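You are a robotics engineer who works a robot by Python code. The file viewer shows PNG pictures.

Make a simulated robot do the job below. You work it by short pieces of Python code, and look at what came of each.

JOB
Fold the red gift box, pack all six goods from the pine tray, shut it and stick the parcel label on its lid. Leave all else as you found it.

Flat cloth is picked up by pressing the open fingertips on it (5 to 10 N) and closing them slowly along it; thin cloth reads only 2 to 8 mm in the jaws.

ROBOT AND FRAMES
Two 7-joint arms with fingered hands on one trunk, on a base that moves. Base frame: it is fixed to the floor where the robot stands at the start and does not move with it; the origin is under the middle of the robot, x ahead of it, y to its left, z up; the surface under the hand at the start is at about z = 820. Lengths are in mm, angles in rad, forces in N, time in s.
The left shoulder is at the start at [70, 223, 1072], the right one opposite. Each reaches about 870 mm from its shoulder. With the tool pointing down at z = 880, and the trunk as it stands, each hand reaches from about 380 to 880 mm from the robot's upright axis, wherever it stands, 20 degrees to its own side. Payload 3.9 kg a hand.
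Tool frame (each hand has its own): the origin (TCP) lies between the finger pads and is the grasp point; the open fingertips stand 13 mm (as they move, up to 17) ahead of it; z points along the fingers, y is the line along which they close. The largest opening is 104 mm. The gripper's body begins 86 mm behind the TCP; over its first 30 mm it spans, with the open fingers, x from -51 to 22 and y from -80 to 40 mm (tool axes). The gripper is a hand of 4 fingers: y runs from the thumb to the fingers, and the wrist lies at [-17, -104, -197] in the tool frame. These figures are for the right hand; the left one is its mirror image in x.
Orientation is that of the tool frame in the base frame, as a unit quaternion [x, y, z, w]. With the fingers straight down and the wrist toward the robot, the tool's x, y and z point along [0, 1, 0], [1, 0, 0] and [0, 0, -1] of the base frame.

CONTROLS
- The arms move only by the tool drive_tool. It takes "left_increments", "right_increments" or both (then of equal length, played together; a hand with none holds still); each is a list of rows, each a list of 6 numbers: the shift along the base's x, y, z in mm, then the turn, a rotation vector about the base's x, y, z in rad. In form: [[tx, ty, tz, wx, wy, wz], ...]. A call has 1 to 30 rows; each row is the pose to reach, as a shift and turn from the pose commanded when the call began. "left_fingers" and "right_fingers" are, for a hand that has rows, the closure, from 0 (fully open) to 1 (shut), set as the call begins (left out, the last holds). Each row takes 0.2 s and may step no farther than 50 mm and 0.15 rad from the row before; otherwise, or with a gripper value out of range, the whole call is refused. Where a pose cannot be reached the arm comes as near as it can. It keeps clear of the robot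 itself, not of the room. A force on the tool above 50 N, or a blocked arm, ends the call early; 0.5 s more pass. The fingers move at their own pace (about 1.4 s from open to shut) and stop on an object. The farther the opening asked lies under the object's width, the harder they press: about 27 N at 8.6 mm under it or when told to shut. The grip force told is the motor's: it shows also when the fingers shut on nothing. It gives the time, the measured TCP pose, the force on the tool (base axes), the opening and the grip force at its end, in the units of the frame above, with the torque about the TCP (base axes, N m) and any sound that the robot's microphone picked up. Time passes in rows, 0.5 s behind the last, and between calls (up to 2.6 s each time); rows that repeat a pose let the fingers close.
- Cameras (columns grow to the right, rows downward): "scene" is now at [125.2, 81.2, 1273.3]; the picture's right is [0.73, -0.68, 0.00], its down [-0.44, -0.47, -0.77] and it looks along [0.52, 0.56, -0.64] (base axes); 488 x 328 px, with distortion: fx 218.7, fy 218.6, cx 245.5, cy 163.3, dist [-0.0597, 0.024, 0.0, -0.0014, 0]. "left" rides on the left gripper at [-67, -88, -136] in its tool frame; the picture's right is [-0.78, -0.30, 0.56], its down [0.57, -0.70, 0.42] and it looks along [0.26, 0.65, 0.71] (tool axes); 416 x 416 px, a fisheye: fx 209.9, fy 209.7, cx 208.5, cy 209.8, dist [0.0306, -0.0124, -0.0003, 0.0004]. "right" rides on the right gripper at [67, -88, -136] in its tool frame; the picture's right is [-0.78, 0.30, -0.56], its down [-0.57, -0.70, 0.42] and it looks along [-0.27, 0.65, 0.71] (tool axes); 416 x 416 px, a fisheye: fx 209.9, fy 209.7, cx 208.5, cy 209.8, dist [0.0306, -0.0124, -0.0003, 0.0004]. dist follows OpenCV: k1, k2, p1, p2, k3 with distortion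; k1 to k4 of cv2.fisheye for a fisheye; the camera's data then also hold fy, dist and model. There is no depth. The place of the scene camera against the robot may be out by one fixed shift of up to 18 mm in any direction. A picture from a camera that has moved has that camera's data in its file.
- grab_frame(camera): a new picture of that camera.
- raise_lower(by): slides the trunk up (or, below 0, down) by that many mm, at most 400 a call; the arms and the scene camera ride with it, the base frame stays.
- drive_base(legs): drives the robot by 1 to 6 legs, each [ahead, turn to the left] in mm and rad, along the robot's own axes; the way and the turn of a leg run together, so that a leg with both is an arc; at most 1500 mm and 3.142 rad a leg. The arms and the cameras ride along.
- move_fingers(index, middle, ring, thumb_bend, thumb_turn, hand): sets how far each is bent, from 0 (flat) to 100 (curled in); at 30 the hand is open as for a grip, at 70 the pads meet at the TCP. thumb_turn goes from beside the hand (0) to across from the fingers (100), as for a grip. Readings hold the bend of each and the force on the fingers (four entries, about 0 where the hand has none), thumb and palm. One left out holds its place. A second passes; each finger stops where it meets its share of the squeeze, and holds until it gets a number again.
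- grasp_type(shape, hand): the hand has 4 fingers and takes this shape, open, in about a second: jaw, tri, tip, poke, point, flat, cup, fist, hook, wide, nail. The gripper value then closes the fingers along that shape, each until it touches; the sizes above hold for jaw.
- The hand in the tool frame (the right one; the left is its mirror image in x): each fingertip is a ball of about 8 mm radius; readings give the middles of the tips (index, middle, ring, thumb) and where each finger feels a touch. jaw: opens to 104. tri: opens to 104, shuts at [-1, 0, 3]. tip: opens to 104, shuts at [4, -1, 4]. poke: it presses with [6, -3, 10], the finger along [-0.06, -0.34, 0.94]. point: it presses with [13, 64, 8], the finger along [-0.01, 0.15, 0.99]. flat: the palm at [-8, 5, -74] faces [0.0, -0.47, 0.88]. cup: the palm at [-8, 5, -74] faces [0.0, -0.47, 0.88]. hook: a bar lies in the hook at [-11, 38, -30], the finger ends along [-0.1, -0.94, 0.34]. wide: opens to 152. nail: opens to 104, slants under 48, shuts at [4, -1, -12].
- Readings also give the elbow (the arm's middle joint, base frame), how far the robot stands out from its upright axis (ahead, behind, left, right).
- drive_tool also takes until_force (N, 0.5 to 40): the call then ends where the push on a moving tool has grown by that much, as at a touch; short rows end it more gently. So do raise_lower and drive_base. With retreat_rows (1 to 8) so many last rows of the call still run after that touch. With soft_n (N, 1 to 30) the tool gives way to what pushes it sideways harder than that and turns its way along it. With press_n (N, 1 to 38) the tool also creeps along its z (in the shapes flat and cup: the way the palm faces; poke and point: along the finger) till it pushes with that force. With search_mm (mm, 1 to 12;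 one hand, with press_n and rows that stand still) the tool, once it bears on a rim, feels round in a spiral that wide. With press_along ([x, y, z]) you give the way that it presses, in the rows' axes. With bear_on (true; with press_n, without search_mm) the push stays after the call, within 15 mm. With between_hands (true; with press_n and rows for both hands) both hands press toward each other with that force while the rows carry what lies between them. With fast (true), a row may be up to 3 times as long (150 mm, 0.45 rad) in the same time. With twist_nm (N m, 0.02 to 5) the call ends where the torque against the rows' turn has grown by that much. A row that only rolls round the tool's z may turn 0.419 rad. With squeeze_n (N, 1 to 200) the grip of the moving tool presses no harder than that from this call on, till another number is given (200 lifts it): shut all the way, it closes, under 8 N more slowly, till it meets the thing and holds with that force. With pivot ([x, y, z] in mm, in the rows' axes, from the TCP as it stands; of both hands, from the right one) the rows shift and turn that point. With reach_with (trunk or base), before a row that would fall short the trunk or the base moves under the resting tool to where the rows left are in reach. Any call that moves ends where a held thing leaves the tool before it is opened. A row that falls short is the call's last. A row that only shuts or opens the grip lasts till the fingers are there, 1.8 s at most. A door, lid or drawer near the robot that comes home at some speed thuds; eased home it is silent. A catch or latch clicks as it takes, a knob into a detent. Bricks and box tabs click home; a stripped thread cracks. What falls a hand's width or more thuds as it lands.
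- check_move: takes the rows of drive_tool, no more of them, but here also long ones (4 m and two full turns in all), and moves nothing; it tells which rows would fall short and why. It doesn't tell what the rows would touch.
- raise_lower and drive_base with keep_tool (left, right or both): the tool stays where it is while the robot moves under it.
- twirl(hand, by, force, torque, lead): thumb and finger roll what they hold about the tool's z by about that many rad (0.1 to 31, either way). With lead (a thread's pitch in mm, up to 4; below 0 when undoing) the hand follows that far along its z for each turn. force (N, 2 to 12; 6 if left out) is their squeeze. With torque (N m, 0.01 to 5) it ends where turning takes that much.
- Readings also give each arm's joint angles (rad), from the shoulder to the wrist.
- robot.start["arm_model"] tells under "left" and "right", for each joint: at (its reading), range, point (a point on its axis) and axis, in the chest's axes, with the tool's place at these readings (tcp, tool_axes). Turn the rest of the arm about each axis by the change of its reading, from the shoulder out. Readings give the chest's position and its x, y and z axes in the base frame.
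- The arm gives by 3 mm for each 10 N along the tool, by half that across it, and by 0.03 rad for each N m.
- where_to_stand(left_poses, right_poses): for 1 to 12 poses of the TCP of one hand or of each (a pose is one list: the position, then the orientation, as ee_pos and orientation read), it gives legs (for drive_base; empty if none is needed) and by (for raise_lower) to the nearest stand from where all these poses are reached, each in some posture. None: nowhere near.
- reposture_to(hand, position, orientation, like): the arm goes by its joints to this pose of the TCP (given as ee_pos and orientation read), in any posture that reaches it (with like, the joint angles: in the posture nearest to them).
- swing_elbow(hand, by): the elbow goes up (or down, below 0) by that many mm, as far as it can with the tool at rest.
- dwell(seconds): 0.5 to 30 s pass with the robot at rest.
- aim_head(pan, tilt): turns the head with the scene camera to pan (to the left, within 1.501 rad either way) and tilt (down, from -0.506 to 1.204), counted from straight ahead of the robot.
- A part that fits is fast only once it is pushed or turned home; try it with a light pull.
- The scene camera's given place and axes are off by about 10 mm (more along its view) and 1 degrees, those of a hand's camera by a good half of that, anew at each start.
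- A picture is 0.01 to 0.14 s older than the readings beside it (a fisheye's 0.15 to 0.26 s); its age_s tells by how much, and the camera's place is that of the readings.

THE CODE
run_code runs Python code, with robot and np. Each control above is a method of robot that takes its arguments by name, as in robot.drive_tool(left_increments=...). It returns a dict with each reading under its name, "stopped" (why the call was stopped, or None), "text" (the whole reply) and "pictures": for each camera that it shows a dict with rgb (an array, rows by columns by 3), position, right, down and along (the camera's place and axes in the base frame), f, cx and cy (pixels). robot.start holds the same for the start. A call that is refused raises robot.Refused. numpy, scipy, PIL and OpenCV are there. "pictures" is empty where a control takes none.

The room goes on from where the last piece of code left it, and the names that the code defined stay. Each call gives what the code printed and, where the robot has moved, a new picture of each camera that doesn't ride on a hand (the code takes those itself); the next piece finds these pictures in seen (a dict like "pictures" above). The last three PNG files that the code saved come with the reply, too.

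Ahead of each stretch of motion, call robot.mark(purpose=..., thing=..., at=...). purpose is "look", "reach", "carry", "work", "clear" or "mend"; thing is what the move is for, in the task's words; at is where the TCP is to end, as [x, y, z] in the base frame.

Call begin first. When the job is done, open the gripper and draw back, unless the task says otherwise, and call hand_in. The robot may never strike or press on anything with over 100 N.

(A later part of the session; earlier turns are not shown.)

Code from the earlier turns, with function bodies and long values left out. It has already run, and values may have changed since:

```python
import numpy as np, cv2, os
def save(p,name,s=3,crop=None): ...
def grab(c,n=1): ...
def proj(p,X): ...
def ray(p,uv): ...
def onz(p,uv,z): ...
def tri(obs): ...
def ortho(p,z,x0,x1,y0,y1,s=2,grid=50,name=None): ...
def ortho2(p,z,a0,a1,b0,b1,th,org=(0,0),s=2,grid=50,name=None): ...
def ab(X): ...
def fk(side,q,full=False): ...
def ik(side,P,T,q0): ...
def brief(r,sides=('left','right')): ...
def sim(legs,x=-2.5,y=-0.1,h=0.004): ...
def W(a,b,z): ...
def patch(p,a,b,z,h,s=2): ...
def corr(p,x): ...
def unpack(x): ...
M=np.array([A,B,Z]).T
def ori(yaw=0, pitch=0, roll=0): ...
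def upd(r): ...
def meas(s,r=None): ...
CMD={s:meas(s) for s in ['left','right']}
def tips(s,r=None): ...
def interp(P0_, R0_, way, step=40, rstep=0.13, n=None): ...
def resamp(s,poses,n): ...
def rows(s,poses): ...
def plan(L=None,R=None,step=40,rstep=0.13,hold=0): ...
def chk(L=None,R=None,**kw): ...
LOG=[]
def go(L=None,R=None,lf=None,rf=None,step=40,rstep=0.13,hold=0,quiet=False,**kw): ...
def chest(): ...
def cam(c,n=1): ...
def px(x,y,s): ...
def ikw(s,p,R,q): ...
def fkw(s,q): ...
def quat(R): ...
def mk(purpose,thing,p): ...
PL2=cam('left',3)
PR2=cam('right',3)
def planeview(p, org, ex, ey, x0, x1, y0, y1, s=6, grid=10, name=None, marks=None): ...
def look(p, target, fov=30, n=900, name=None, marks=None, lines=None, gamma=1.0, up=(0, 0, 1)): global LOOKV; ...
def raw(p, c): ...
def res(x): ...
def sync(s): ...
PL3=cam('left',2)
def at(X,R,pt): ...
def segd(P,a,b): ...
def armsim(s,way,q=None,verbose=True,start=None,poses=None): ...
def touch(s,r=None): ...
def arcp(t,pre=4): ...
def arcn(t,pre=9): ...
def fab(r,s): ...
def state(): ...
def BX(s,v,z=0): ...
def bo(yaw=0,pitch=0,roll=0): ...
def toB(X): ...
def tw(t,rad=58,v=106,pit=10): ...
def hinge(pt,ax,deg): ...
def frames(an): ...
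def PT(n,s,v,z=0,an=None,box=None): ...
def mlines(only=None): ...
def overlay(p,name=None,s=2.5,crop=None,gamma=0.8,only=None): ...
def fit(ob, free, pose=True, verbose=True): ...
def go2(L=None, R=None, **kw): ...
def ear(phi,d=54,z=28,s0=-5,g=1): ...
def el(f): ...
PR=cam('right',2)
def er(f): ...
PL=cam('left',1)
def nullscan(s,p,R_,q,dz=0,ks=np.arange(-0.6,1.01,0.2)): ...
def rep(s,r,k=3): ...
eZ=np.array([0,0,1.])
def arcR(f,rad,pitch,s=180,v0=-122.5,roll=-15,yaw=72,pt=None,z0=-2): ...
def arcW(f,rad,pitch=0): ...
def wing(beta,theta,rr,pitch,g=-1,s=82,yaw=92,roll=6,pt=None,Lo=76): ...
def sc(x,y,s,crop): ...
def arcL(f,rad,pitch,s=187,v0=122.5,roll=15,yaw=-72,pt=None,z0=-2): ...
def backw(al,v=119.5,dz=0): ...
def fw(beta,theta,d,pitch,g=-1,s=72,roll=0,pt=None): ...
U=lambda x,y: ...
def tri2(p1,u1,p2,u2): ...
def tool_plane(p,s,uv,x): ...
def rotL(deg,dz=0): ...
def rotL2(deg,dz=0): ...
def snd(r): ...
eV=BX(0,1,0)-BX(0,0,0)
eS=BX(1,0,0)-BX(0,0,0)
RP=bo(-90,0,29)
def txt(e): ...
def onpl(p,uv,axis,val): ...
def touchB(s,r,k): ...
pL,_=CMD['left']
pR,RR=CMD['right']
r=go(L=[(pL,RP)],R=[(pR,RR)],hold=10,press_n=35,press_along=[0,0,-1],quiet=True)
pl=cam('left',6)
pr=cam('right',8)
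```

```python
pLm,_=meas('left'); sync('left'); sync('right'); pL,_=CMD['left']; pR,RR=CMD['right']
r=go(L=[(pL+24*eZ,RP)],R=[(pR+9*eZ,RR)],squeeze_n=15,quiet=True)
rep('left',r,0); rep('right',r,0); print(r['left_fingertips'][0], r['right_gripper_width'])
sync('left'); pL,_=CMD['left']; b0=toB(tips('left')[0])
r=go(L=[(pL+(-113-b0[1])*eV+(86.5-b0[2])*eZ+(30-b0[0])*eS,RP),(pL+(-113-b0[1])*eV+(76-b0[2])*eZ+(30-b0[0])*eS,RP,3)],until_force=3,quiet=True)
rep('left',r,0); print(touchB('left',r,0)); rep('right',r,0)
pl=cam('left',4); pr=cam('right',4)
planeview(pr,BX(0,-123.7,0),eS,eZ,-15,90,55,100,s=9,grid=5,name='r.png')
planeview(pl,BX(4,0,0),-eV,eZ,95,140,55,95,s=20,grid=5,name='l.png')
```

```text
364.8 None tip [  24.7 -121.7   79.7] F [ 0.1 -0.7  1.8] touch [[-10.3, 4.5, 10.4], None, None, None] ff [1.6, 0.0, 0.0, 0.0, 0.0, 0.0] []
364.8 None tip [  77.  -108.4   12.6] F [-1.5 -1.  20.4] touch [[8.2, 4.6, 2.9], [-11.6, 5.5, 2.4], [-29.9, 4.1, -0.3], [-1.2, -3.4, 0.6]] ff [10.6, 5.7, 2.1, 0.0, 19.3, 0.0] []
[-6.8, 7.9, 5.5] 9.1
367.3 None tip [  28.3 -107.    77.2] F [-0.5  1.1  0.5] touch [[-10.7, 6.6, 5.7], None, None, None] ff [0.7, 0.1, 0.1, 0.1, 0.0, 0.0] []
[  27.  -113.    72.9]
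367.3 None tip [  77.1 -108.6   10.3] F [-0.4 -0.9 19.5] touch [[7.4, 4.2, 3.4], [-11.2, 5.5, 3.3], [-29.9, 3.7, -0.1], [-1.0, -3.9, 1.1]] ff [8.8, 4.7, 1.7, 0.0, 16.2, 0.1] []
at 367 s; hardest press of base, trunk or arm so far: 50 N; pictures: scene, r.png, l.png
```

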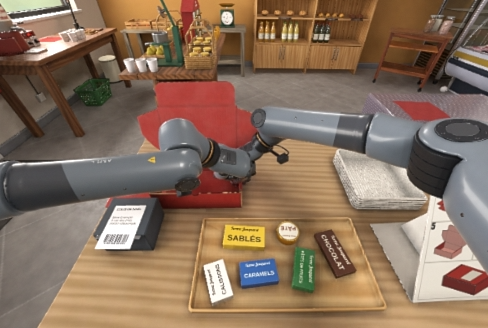

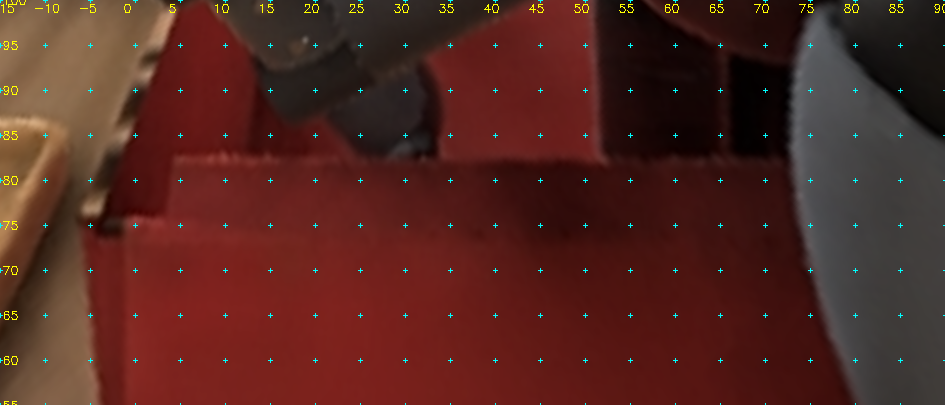

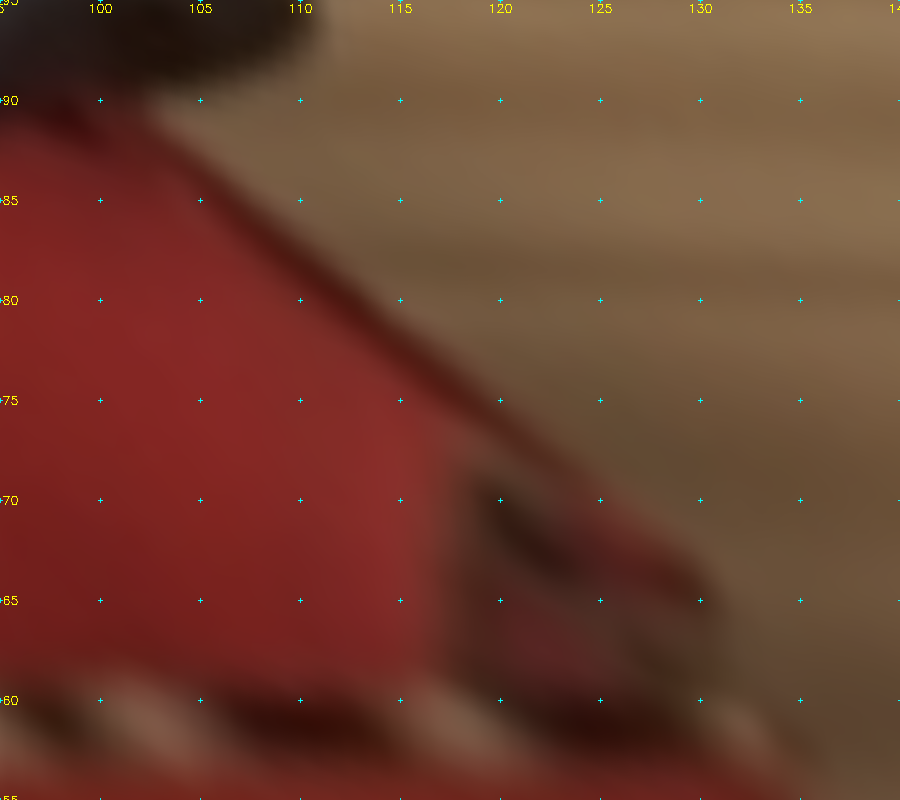

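```python
sync('left'); pL,_=CMD['left']; b0=toB(tips('left')[0]); print(b0, r['left_fingertips'][0])
r=go(L=[(pL+(87.5-b0[2])*eZ-1*eV,RP),(pL+(-114-b0[1])*eV+(87.5-b0[2])*eZ,RP)],quiet=True)
rep('left',r,0); print(r['left_fingertips'][0])
b0=toB(tips('left')[0]); pL,_=CMD['left']
r=go(L=[(pL+(-114-b0[1])*eV-1*eZ,RP),(pL+(-114-b0[1])*eV-11*eZ,RP,3)],until_force=3,quiet=True)
rep('left',r,0); print(touchB('left',r,0),r['left_fingertips'][0]); rep('right',r,0)
```

```text
[  28.3 -107.    77.2] [-7.6, 0.6, 2.5]
368.0 None tip [  28.7 -112.5   86.7] F [-0.  -0.1 -0.1] touch None ff [0.1, 0.0, 0.0, 0.1, 0.1, 0.0] []
[-7.6, 0.6, 2.5]
369.2 stopped in row 4 (left hand): the force  tip [  28.9 -114.4   85.8] F [ 0.7 -1.   0.7] touch [[-11.2, 2.8, 12.3], None, None, None] ff [0.9, 0.0, 0.1, 0.1, 0.0, 0.0] []
[  29.9 -116.4   75.4] [-7.1, 0.8, 2.6]
369.2 stopped in row 4 (left hand): the force  tip [  79.4 -108.    12.8] F [-1.8 -0.8  5.7] touch [[7.7, 5.0, 3.0], [-11.7, 4.6, 3.4], [-29.6, 5.2, 1.0], [-0.8, -5.0, 1.2]] ff [7.5, 3.8, 1.4, 0.1, 13.5, 0.1] []
at 369 s; hardest press of base, trunk or arm so far: 50 N; pictures: scene
```

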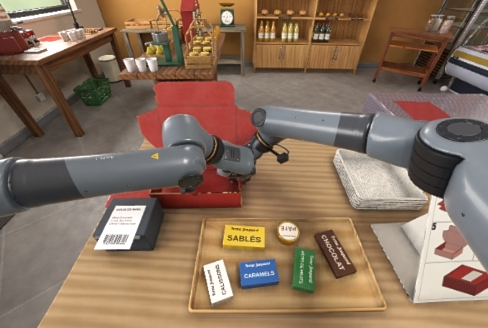

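```python
sync('left'); pL,_=CMD['left']
r=go(L=[(pL+1.0*eV,RP,1)],hold=13,press_n=38,press_along=[0,0,-1],quiet=True)
rep('left',r,0); snd(r); print(touchB('left',r,0), r['left_fingertips'][0], r['left_bend']); rep('right',r,0); print(r['right_gripper_width'])
pl=cam('left',4); pr=cam('right',4)
planeview(pr,BX(0,-123.7,0),eS,eZ,-15,90,55,100,s=9,grid=5,name='r.png')
planeview(pl,BX(4,0,0),-eV,eZ,95,140,55,95,s=20,grid=5,name='l.png')
```

```text
372.3 None tip [  31.2 -116.1   83.1] F [ 1.4 -3.8 33.6] touch [[-11.5, 2.0, 10.7], None, None, None] ff [34.4, 0.0, 0.1, 0.1, 0.0, 0.0] []
SOUND []
[  30.5 -119.7   74. ] [-6.3, -1.4, 3.1] [71.0, 93.0, 95.0, 100.0, 100.0]
372.3 None tip [  77.9 -108.    11.1] F [2.6 1.6 2.8] touch [[8.0, 5.8, 4.5], [-11.1, 5.0, 4.4], [-30.3, 5.0, 0.9], [-1.7, -4.0, 1.9]] ff [7.6, 4.0, 1.5, 0.0, 11.9, 0.1] []
8.5
at 372 s; hardest press of base, trunk or arm so far: 50 N; pictures: scene, r.png, l.png
```

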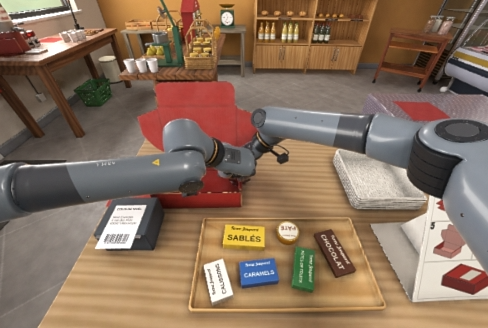

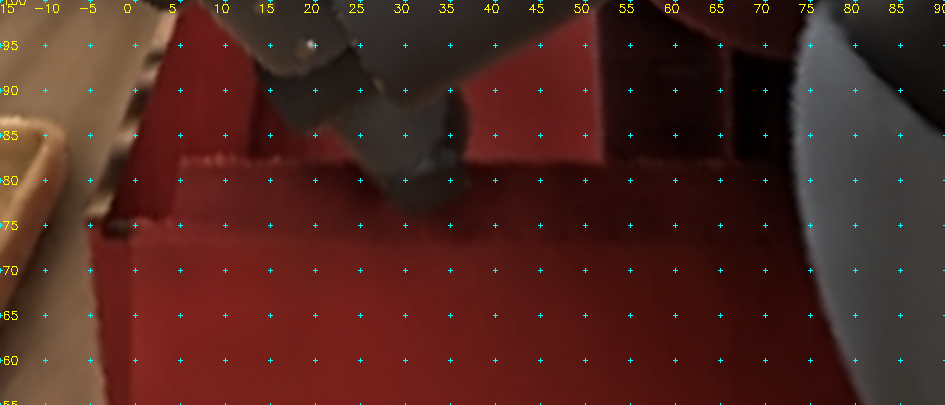

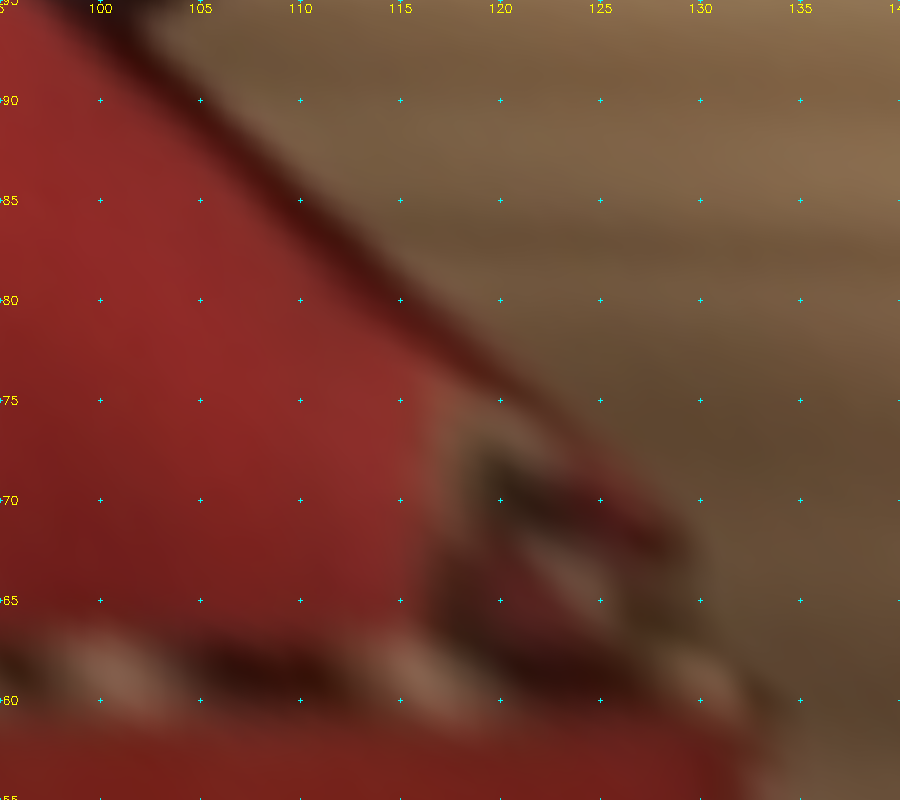

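```python
G=globals()
for k,v in list(G.items()):
    if isinstance(v,dict) and 'rgb' in v and 'position' in v:
        print(k, v['rgb'].shape, toB(ab(v['position'])), np.round(M.T@np.array(v['along']),2))
    elif isinstance(v,(list,tuple)) and len(v) and isinstance(v[0],dict) and 'rgb' in v[0]:
        print(k,'list',len(v))
    elif isinstance(v,dict) and len(v) and all(isinstance(x,dict) and 'rgb' in x for x in v.values()):
        print(k,'dict',list(v.keys()))
n=0
for e in LOG:
    if e.get('pictures'): n+=1
print(n, LOG[-1].keys())
```

```text
seen dict ['scene']
P0 dict ['scene', 'left', 'right']
Pcard (328, 488, 3) [-464.2 -376.2  434.8] [ 0.6  -0.28 -0.75]
PL0 (416, 416, 3) [-174.9  -53.2  349.9] [ 0.7   0.   -0.71]
PR0 (416, 416, 3) [-113.5 -370.3  396.5] [ 0.5  -0.49 -0.71]
Pdown (328, 488, 3) [-486.  -333.8  405.1] [ 0.36 -0.   -0.93]
PS (328, 488, 3) [-384.2 -124.   448.2] [ 0.75 -0.   -0.66]
PL1 (416, 416, 3) [-243.3  278.9  350.1] [ 0.65  0.26 -0.72]
PR1 (416, 416, 3) [-69.6   6.9 396.7] [ 0.65 -0.27 -0.71]
views0 dict ['s0', 's1', 's2', 's3', 'l0', 'r0', 'l1', 'r1', 'l2', 'r2']
V (800, 800, 3) [-102.4  -31.5  165.9] [ 0.65 -0.5  -0.57]
PL2 (416, 416, 3) [-47.   74.1 291.2] [ 0.51 -0.48 -0.71]
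PR2 (416, 416, 3) [ -91.8 -147.3  213.2] [ 0.65 -0.26 -0.71]
PS2 (328, 488, 3) [-388.3 -114.6  454.2] [ 0.75 -0.01 -0.66]
LOOKV (800, 800, 3) [  17.7 -204.9  142.5] [ 0.73  0.48 -0.49]
PS3 (328, 488, 3) [-388.1 -117.3  448.7] [ 0.75 -0.02 -0.66]
PR3 (416, 416, 3) [ -90.9 -147.4  207.5] [ 0.66 -0.26 -0.7 ]
PL3 (416, 416, 3) [ 44.  -25.1 122.9] [ 0.38 -0.6  -0.7 ]
PR (416, 416, 3) [ -50.5 -339.3  250.7] [ 0.51  0.4  -0.76]
PL (416, 416, 3) [-122.9 -117.6  151.8] [ 0.74  0.2  -0.64]
PS_ (328, 488, 3) [-386.9 -117.1  449.1] [ 0.75 -0.02 -0.66]
S (328, 488, 3) [-387.4 -116.8  524.3] [ 0.75 -0.02 -0.66]
ps (328, 488, 3) [-389.9 -116.5  508.3] [ 0.75 -0.02 -0.66]
pl (416, 416, 3) [-94.3 -23.7 165.4] [ 0.6  -0.65 -0.47]
pr (416, 416, 3) [  19.5 -205.4  142.6] [ 0.26  0.67 -0.69]
VL (900, 900, 3) [-108.   -22.8  176.2] [ 0.69 -0.49 -0.53]
VR (900, 900, 3) [  21.1 -214.7  184.2] [ 0.13  0.55 -0.82]
VS (900, 900, 3) [-388.1 -117.5  515.7] [ 0.7   0.01 -0.72]
V2 (900, 900, 3) [  20.5 -206.   148.5] [ 0.79  0.45 -0.42]
V1 (900, 900, 3) [  20.9 -205.5  146.1] [-0.07  0.82 -0.57]
0 dict_keys(['stopped', 'text', 't', 'left_ee_pos', 'left_orientation', 'left_ft_force', 'left_mean force', 'left_torque', 'left_gripper_width', 'left_gripper_force', 'left_shape', 'left_bend', 'left_finger forces', 'left_fingertips', 'left_touch', 'left_joint angles', 'left_elbow', 'right_ee_pos', 'right_orientation', 'right_ft_force', 'right_mean force', 'right_torque', 'right_gripper_width', 'right_gripper_force', 'right_shape', 'right_bend', 'right_finger forces', 'right_fingertips', 'right_touch', 'right_joint angles', 'right_elbow', "left joints allow a turn about the tool's z of", 'trunk travel left (down, up)', 'robot x, y, heading', 'stands out', 'chest position', 'chest axes', 'head pan, tilt', 'hardest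 press of base, trunk or arm so far', 'stops so far'])
at 372 s; hardest press of base, trunk or arm so far: 50 N; pictures: none, as the robot has not moved
```

```python
planeview(PL2,BX(0,0,0),-eV,eS,80,400,-40,200,s=3.2,grid=20,name='a.png')
planeview(PR2,BX(0,0,0),-eV,eS,80,400,-40,200,s=3.2,grid=20,name='b.png')
planeview(PL3,BX(0,0,0),-eV,eS,80,400,-40,200,s=3.2,grid=20,name='c.png')
```

```text
at 372 s; hardest press of base, trunk or arm so far: 50 N; pictures: a.png, b.png, c.png
```

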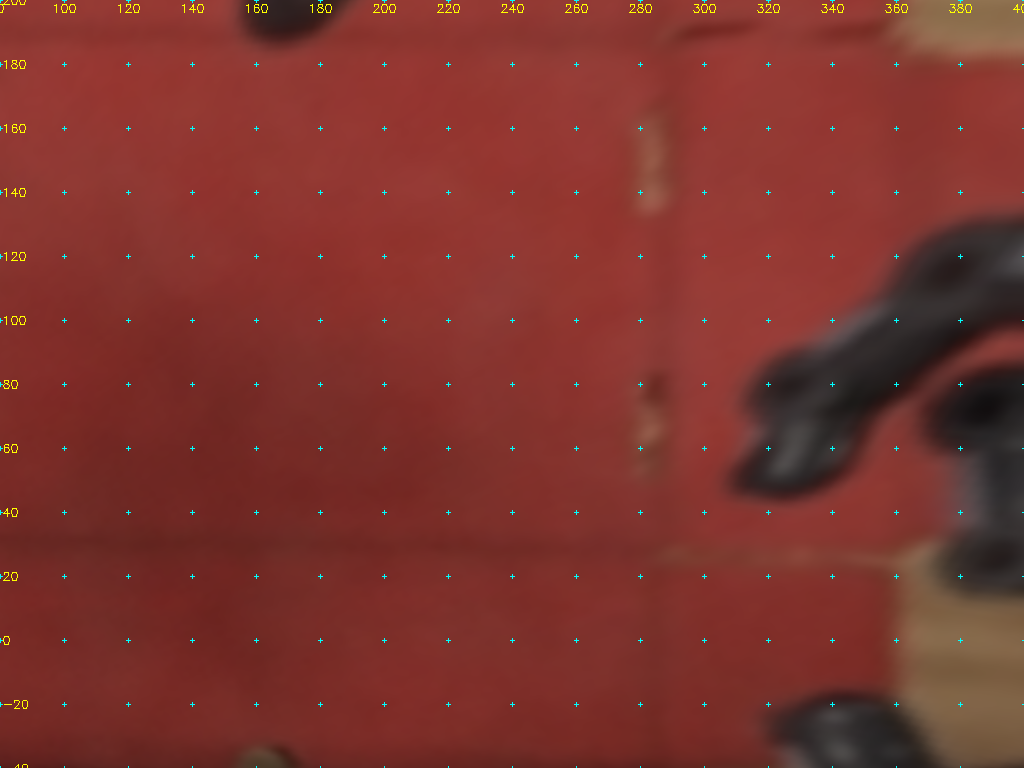

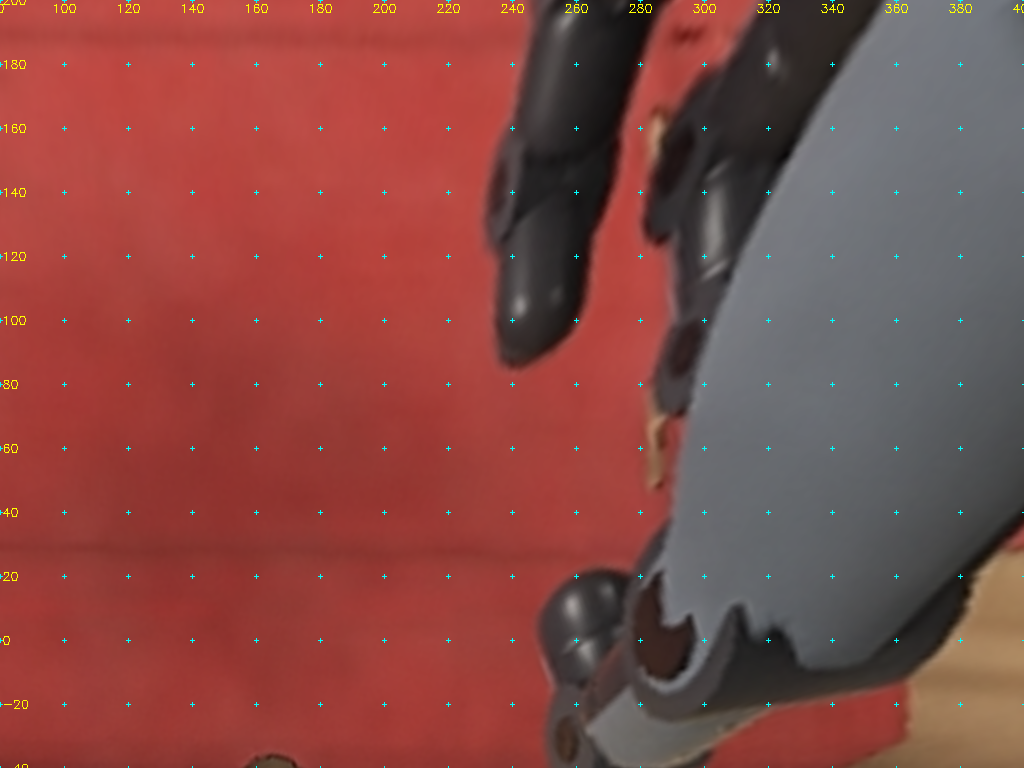

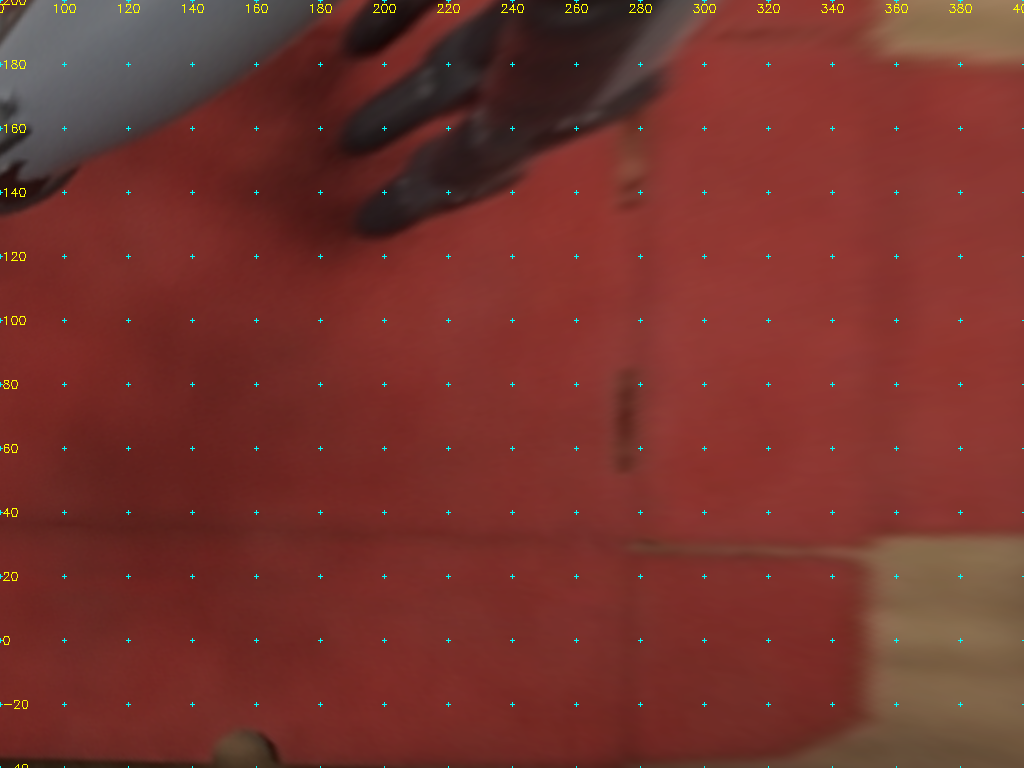

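```python
def enh(name,lo=2,hi=98,ch=0):
    from PIL import Image
    im=np.array(Image.open(name)).astype(float)
    return im
planeview(PL3,BX(0,0,0),-eV,eS,260,460,10,200,s=5,grid=10,name='a.png')
planeview(PR,BX(0,0,0),-eV,eS,140,460,-40,200,s=3.2,grid=20,name='b.png')
planeview(PL,BX(0,0,0),-eV,eS,140,460,-40,200,s=3.2,grid=20,name='c.png')
```

```text
at 372 s; hardest press of base, trunk or arm so far: 50 N; pictures: a.png, b.png, c.png
```

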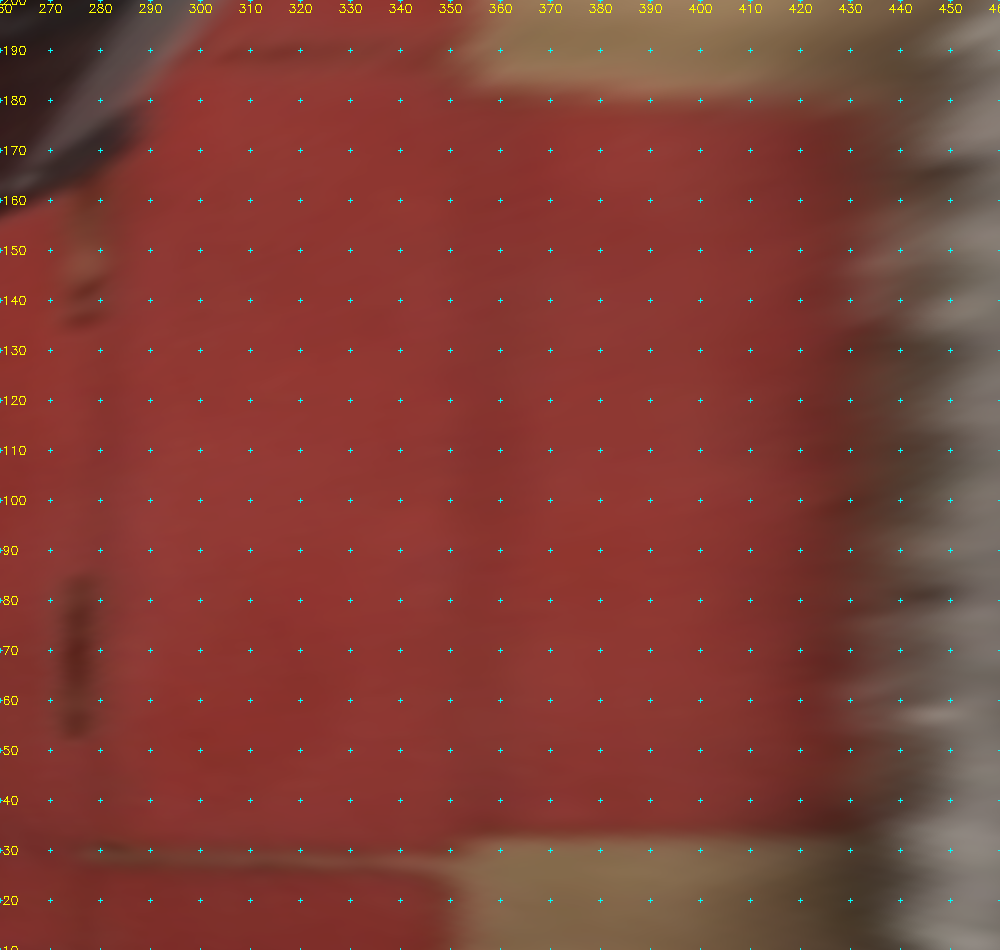

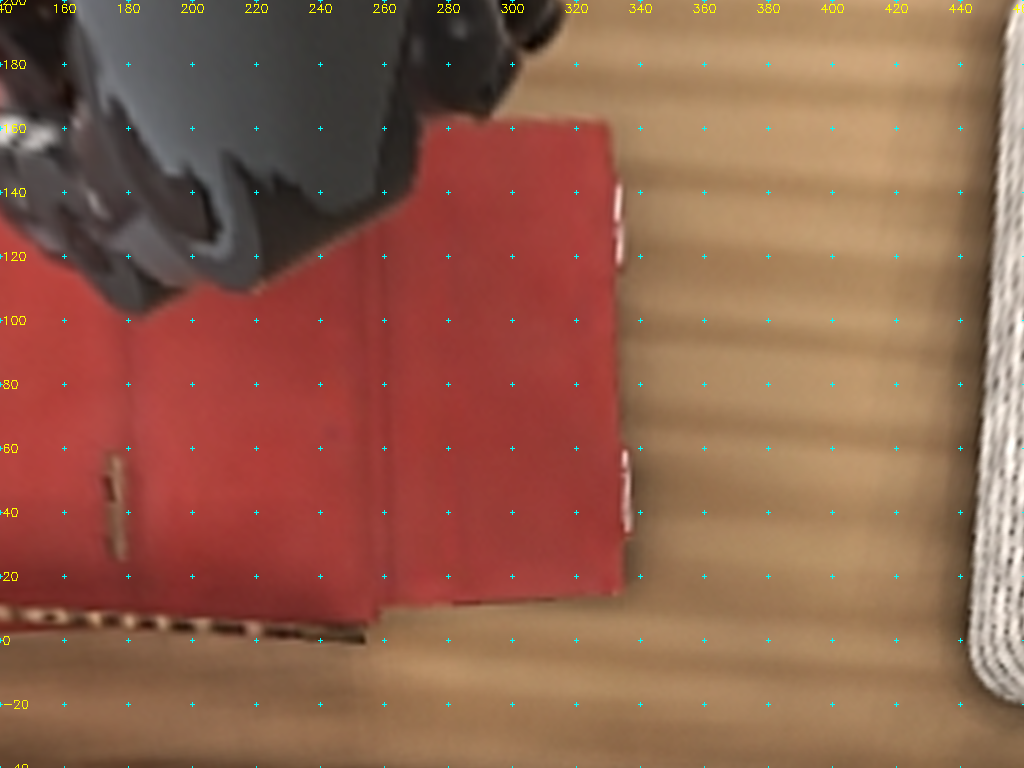

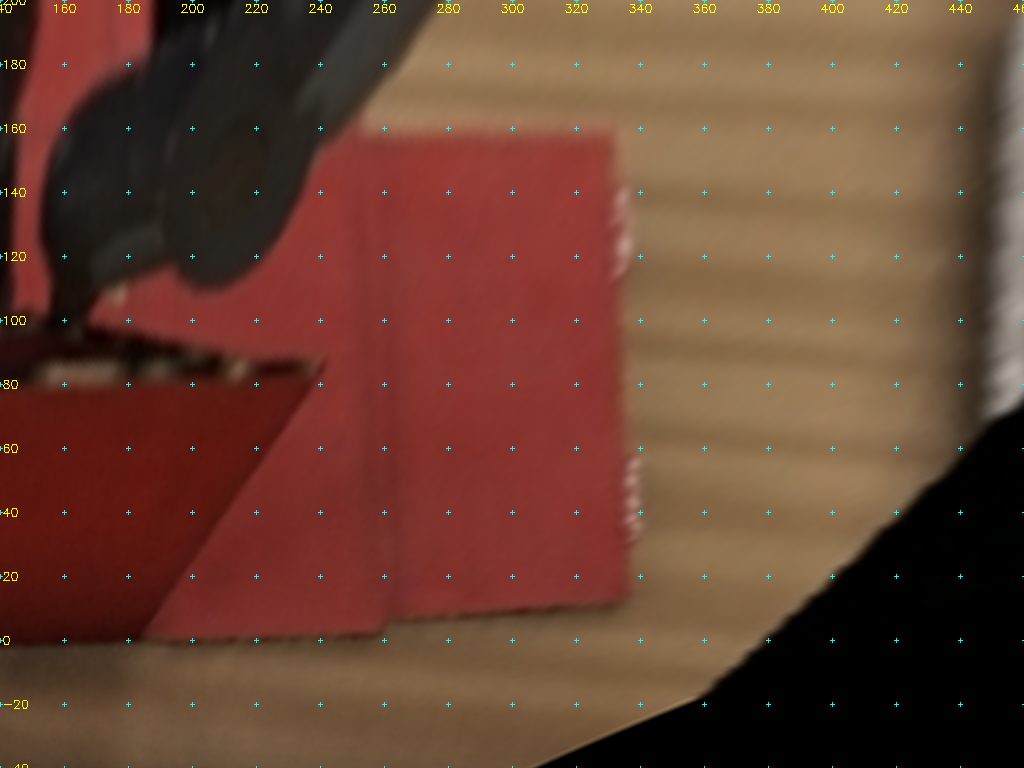

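```python
from scipy.spatial.transform import Rotation as Rot_
def rotv(axis,deg): return Rot_.from_rotvec(np.array(axis,float)*np.radians(deg)).as_matrix()
RP2=rotv(eS,-22)@RP
sync('left'); sync('right'); pL,_=CMD['left']; pR,RR=CMD['right']
r=go(L=[(pL+26*eZ,RP)],R=[(pR,RR)],squeeze_n=10,quiet=True)
rep('left',r,0); print(r['left_fingertips'][0])
sync('left')
ball=np.array([-7.5,0.6,2.6])
way=[(at(BX(32,-117,93),rotv(eS,-8)@RP,ball),rotv(eS,-8)@RP),(at(BX(32,-115.5,89),RP2,ball),RP2)]
print(chk(L=way))
r=go(L=way,quiet=True)
rep('left',r,0); print(r['left_fingertips'][0])
b0=toB(tips('left')[0]); pL,_=CMD['left']
r=go(L=[(pL+(-115-b0[1])*eV-1*eZ,RP2),(pL+(-115-b0[1])*eV-11*eZ,RP2,3)],until_force=3,quiet=True)
rep('left',r,0); print(touchB('left',r,0),r['left_fingertips'][0]); rep('right',r,0)
pl=cam('left',4); pr=cam('right',4)
planeview(pr,BX(0,-123.7,0),eS,eZ,-15,90,55,100,s=9,grid=5,name='r.png')
planeview(pl,BX(4,0,0),-eV,eZ,85,140,55,100,s=16,grid=5,name='l.png')
```

```text
373.8 None tip [  30.6 -111.6   86.7] F [0.3 0.1 0. ] touch None ff [0.0, 0.1, 0.1, 0.0, 0.1, 0.0] []
[-6.3, -1.4, 3.1]
every row is in reach
left fingertips at the last pose, as now bent (base frame): [[502.0, 431.0, 910.0], [487.0, 448.0, 956.0], [494.0, 462.0, 971.0], [477.0, 438.0, 944.0]]
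{'stopped': None, 'text': 'every row is in reach\nleft fingertips at the last pose, as now bent (base frame): [[502.0, 431.0, 910.0], [487.0, 448.0, 956.0], [494.0, 462.0, 971.0], [477.0, 438.0, 944.0]]', 'every row is in reach': '', 'left fingertips at the last pose, as now bent (base frame)': [[502.0, 431.0, 910.0], [487.0, 448.0, 956.0], [494.0, 462.0, 971.0], [477.0, 438.0, 944.0]], 'pictures': {}}
375.3 None tip [  31.  -114.3   87.2] F [0.3 0.8 0.5] touch None ff [0.0, 0.0, 0.0, 0.1, 0.0, 0.0] []
[-7.6, 0.5, 3.0]
376.8 stopped in row 5 (left hand): the force  tip [  31.5 -115.5   82.5] F [0.2 0.8 0.8] touch [[-10.1, -2.5, 8.2], None, None, None] ff [1.6, 0.1, 0.1, 0.0, 0.1, 0.0] []
[  31.9 -114.9   76.1] [-7.6, 0.5, 3.0]
376.8 stopped in row 5 (left hand): the force  tip [  78.2 -106.3   12.7] F [-0.4 -0.5  3.8] touch [[8.2, 5.2, 3.1], [-10.9, 5.2, 3.1], [-29.6, 3.6, -0.1], [0.1, -4.3, 1.9]] ff [4.7, 2.5, 1.4, 0.1, 8.7, 0.0] []
at 377 s; hardest press of base, trunk or arm so far: 50 N; pictures: scene, r.png, l.png
```

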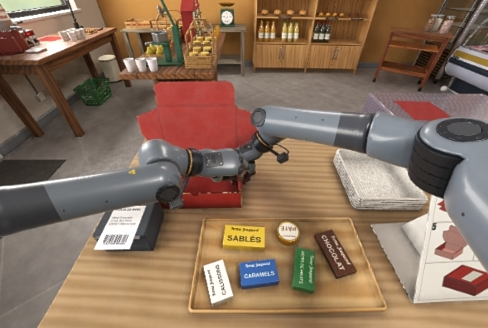

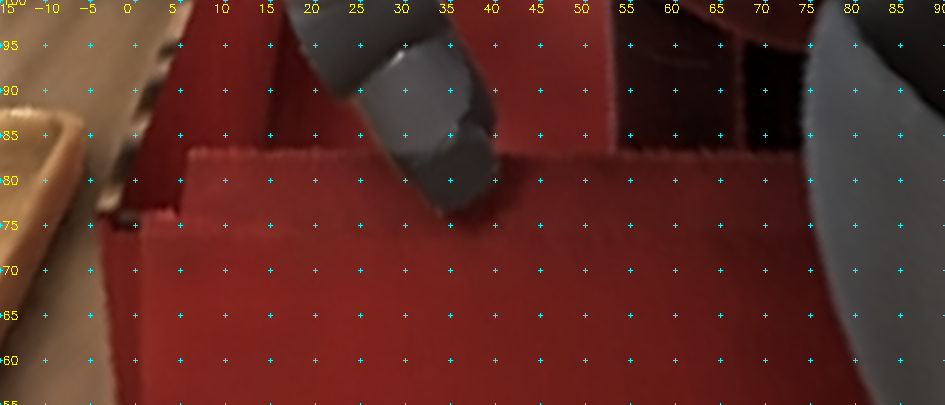

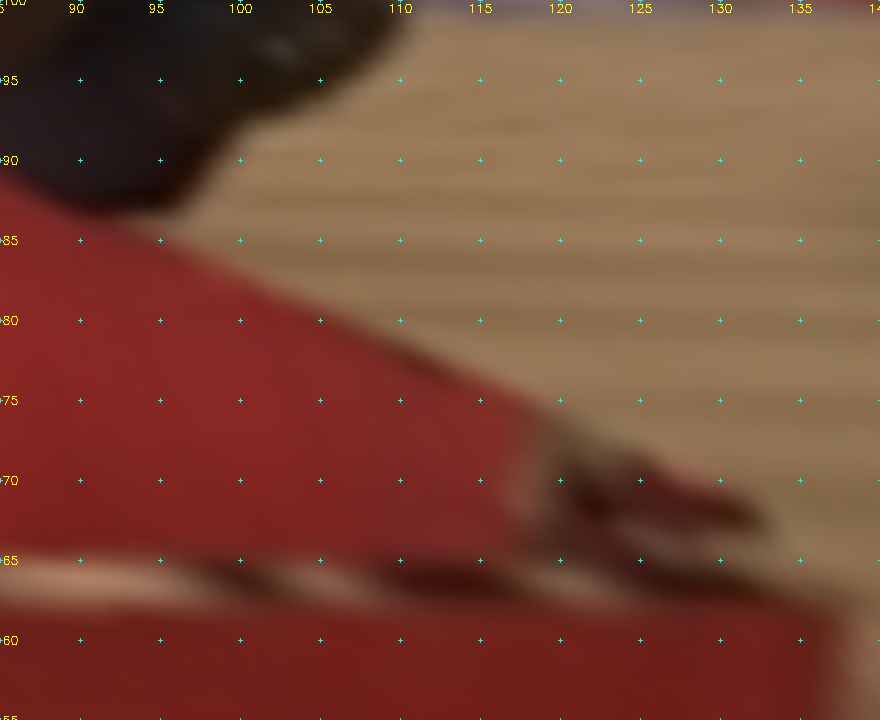

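```python
sync('left'); pL,_=CMD['left']
r=go(L=[(pL+1.5*eV,RP2,0.5)],hold=10,press_n=36,press_along=[0,0,-1],quiet=True)
rep('left',r,0); snd(r); print(touchB('left',r,0), r['left_fingertips'][0], r['left_bend']); rep('right',r,0); print(r['right_gripper_width'])
pl=cam('left',4); pr=cam('right',4)
planeview(pr,BX(0,-123.7,0),eS,eZ,-15,90,55,100,s=9,grid=5,name='r.png')
planeview(pl,BX(4,0,0),-eV,eZ,85,140,55,100,s=16,grid=5,name='l.png')
```

```text
379.9 None tip [  31.1 -118.4   49.5] F [ 0.2  1.9 22.7] touch [[-5.7, 3.1, -16.7], None, None, [-8.4, -3.6, -31.3]] ff [6.4, 0.0, 0.0, 0.0, 36.1, 0.0] []
SOUND []
[  22.  -111.8   66.6] [-6.6, 2.8, 3.8] [70.0, 93.0, 95.0, 100.0, 100.0]
379.9 None tip [  77.8 -104.2   12.1] F [2.7 1.1 0.2] touch [[9.6, 8.0, 5.1], [-9.6, 3.9, 4.3], None, [-1.9, -4.2, 2.2]] ff [8.2, 1.6, 0.0, 0.1, 7.5, 0.0] []
7.6
at 380 s; hardest press of base, trunk or arm so far: 50 N; pictures: scene, r.png, l.png
```

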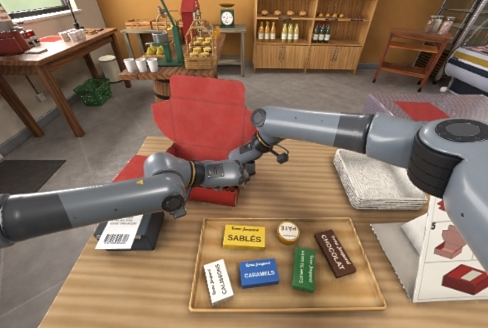

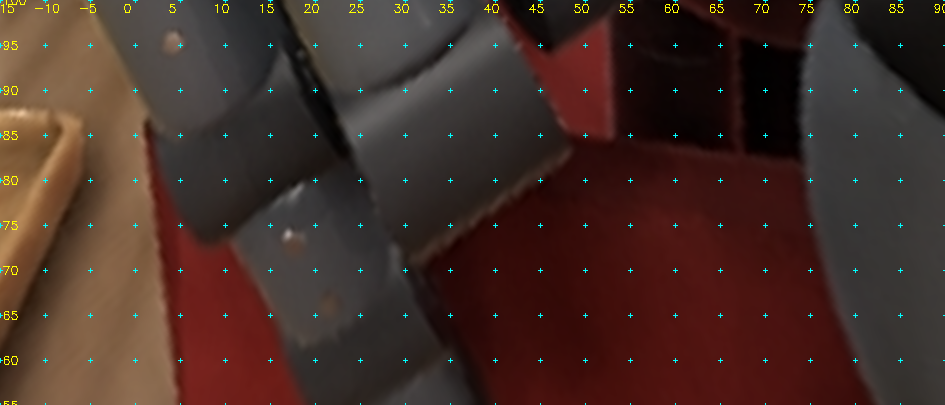

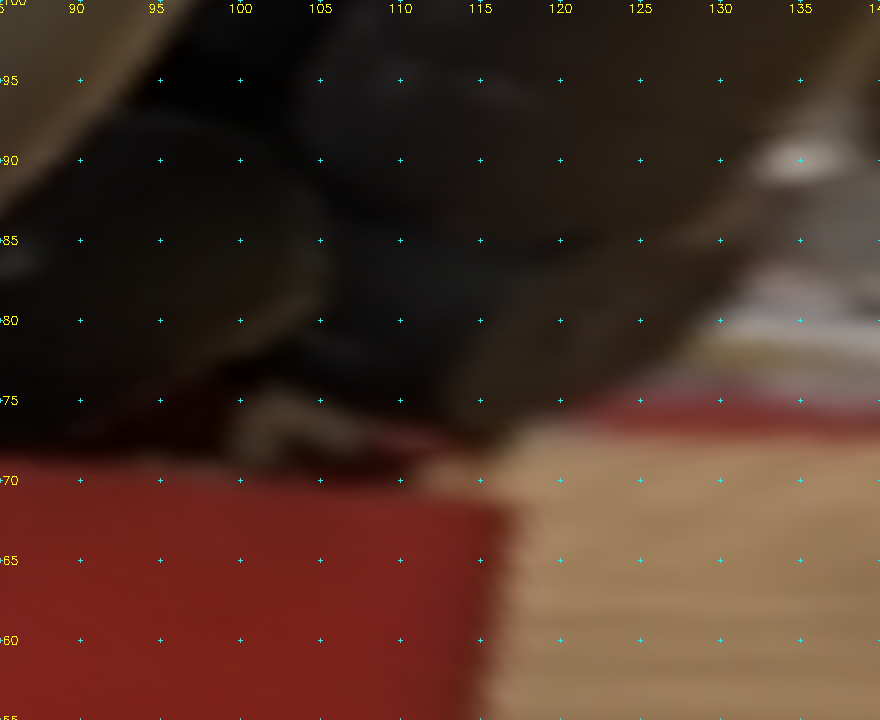

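```python
ps=cam('scene',4)
save(pl,'l.png',2); save(pr,'r.png',2)
look(ps,BX(60,40,80),fov=55,n=900,name='s.png')
print(r['text'])
print(touchB('left',r,0),touchB('left',r,3),[touchB('right',r,k) for k in range(4)])
```

```text
t: 379.9
left_ee_pos: [505.5, 433.2, 877.0]
left_orientation: [0.924, 0.231, 0.277, 0.13]
left_ft_force: [0.1, 4.6, 36.4]
left_mean force: [-0.5, 1.9, 22.7]
left_torque: [0.17, 1.0, -0.32]
left_gripper_width: 0.0
left_gripper_force: 0.0
left_shape: poke
left_bend: [70.0, 93.0, 95.0, 100.0, 100.0]
left_finger forces: [6.4, 0.0, 0.0, 0.0, 36.1, 0.0]
left_fingertips: [[-6.6, 2.8, 3.8], [10.9, -2.5, -45.1], [30.1, -6.6, -53.7], [-5.2, -1.9, -40.8]]
left_touch: [[-5.7, 3.1, -16.7], -, -, [-8.4, -3.6, -31.3]]
left_joint angles: [0.967, 1.131, -1.246, 2.028, 1.309, -0.222, -0.545]
left_elbow: [65.0, 706.6, 1087.0]
right_ee_pos: [554.1, 449.7, 838.4]
right_orientation: [-0.206, 0.979, 0.007, 0.009]
right_ft_force: [3.4, 3.9, 0.0]
right_mean force: [2.05, 2.12, 0.18]
right_torque: [0.01, 0.03, -0.14]
right_gripper_width: 7.6
right_gripper_force: 10.3
right_shape: jaw
right_bend: [65.0, 68.0, 70.0, 67.0, 100.0]
right_finger forces: [8.2, 1.6, 0.0, 0.1, 7.5, 0.0]
right_fingertips: [[8.4, 13.3, 3.8], [-10.7, 10.2, 3.4], [-29.5, 8.6, -1.6], [0.1, -10.0, 1.7]]
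right_touch: [[9.6, 8.0, 5.1], [-9.6, 3.9, 4.3], -, [-1.9, -4.2, 2.2]]
right_joint angles: [1.499, 0.595, -1.552, 1.176, 2.264, -0.874, -1.03]
right_elbow: [428.9, 80.9, 1145.1]
left joints allow a turn about the tool's z of: [0.0, 0.0]
trunk travel left (down, up): [-584.0, 356.0]
robot x, y, heading: [-25.8, 199.4, 0.381]
stands out: [693.0, 235.0, 508.0, 352.0]
chest position: [-27.3, 199.4, 1131.5]
chest axes: [[0.9294, 0.369, 0.0031], [-0.369, 0.9294, -0.0009], [-0.0032, -0.0003, 1.0]]
head pan, tilt: [0.0, 0.721]
hardest press of base, trunk or arm so far: 50 N
stops so far: 1
[  22.  -111.8   66.6] [  12.7 -101.2   74.8] [array([  76.7, -109.5,   10.7]), array([  95.9, -113.4,   11.8]), None, array([  88.3, -121.6,   13.7])]
at 380 s; hardest press of base, trunk or arm so far: 50 N; pictures: l.png, r.png, s.png
```

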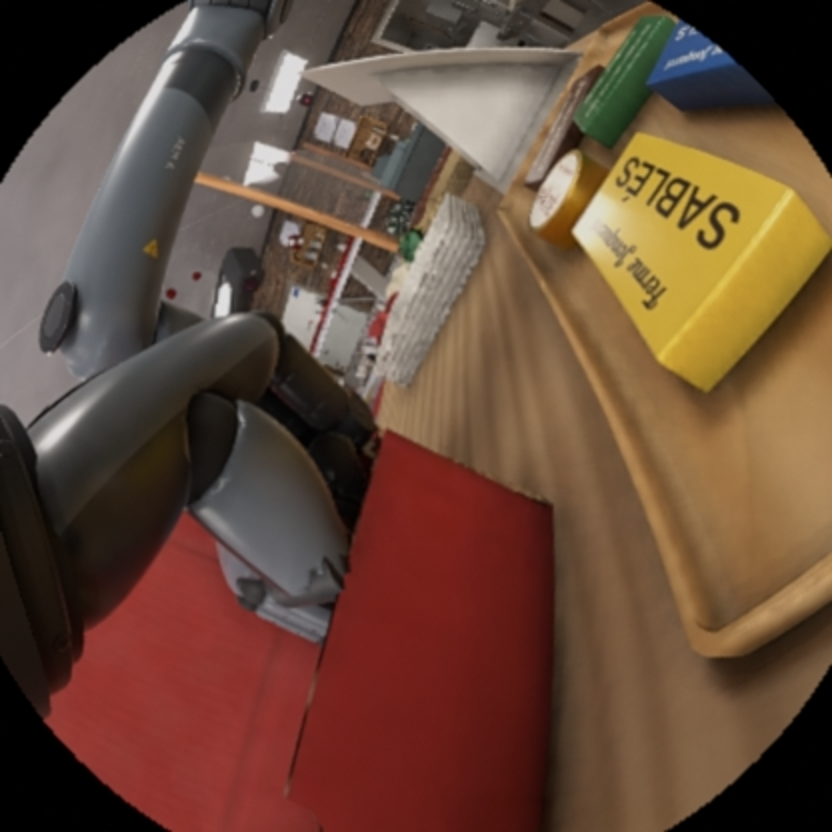

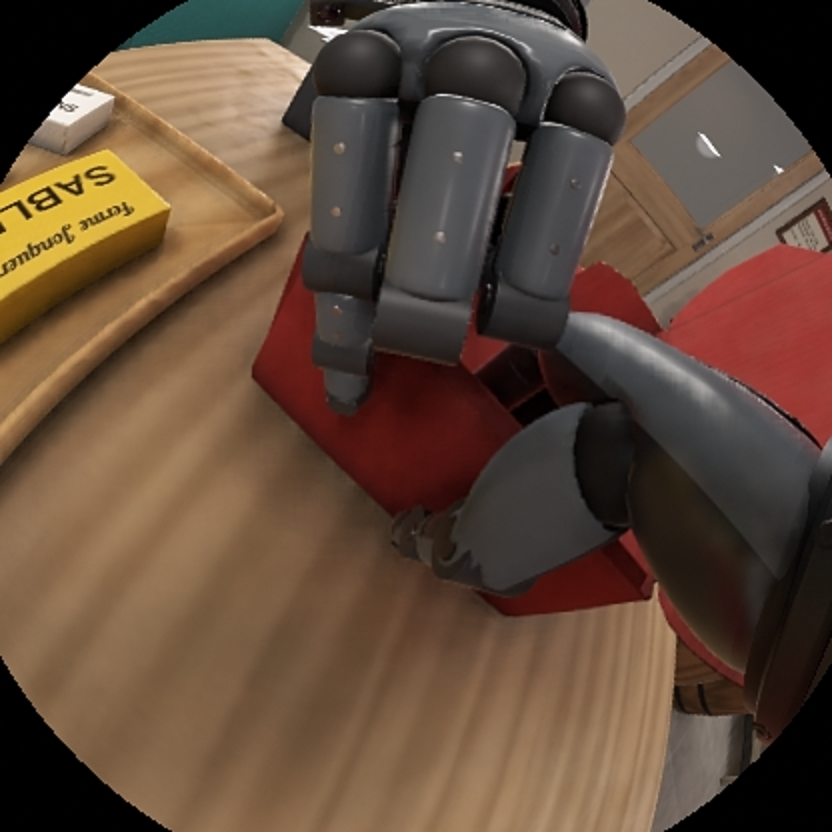

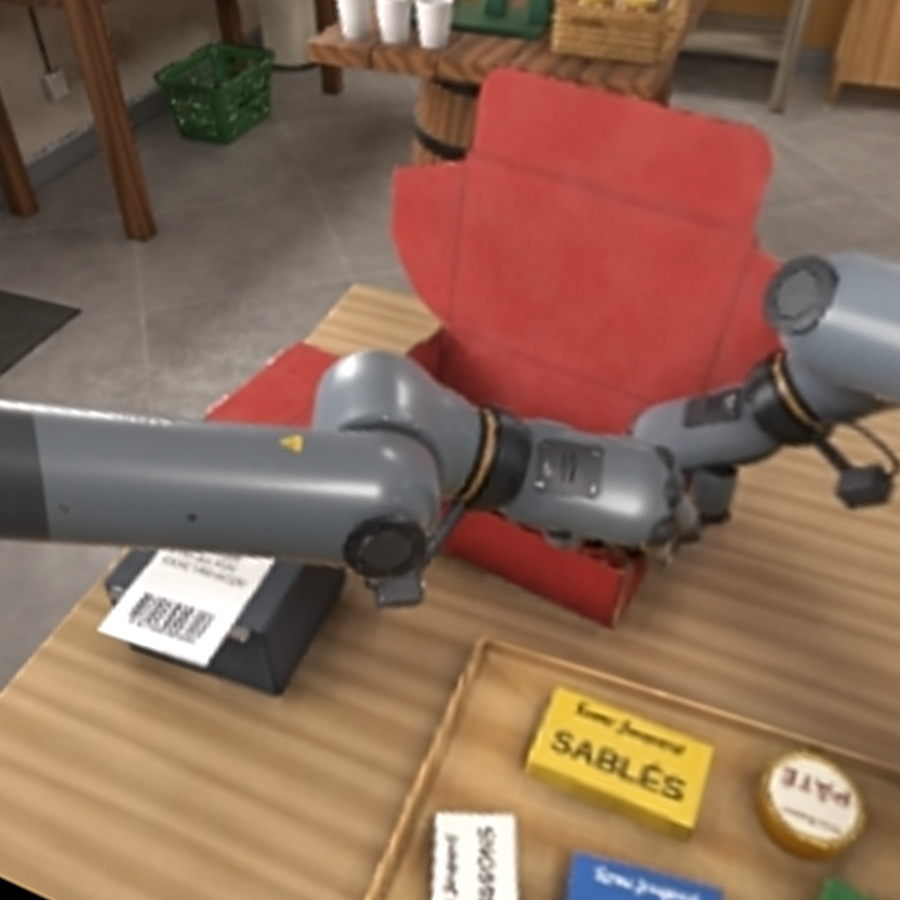

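```python
planeview(pr,BX(0,0,-2.5),eS,eV,-30,190,-170,-70,s=5,grid=10,name='r.png')
planeview(pl,BX(0,0,-2.5),-eV,eS,-60,140,-30,50,s=5,grid=10,name='l.png')
look(pl,BX(5,-104,72),fov=16,n=800,name='l2.png',gamma=0.6)
print(toB(ab(pl['position'])))
```

```text
[-91.1   4.4  93.3]
at 380 s; hardest press of base, trunk or arm so far: 50 N; pictures: r.png, l.png, l2.png
```

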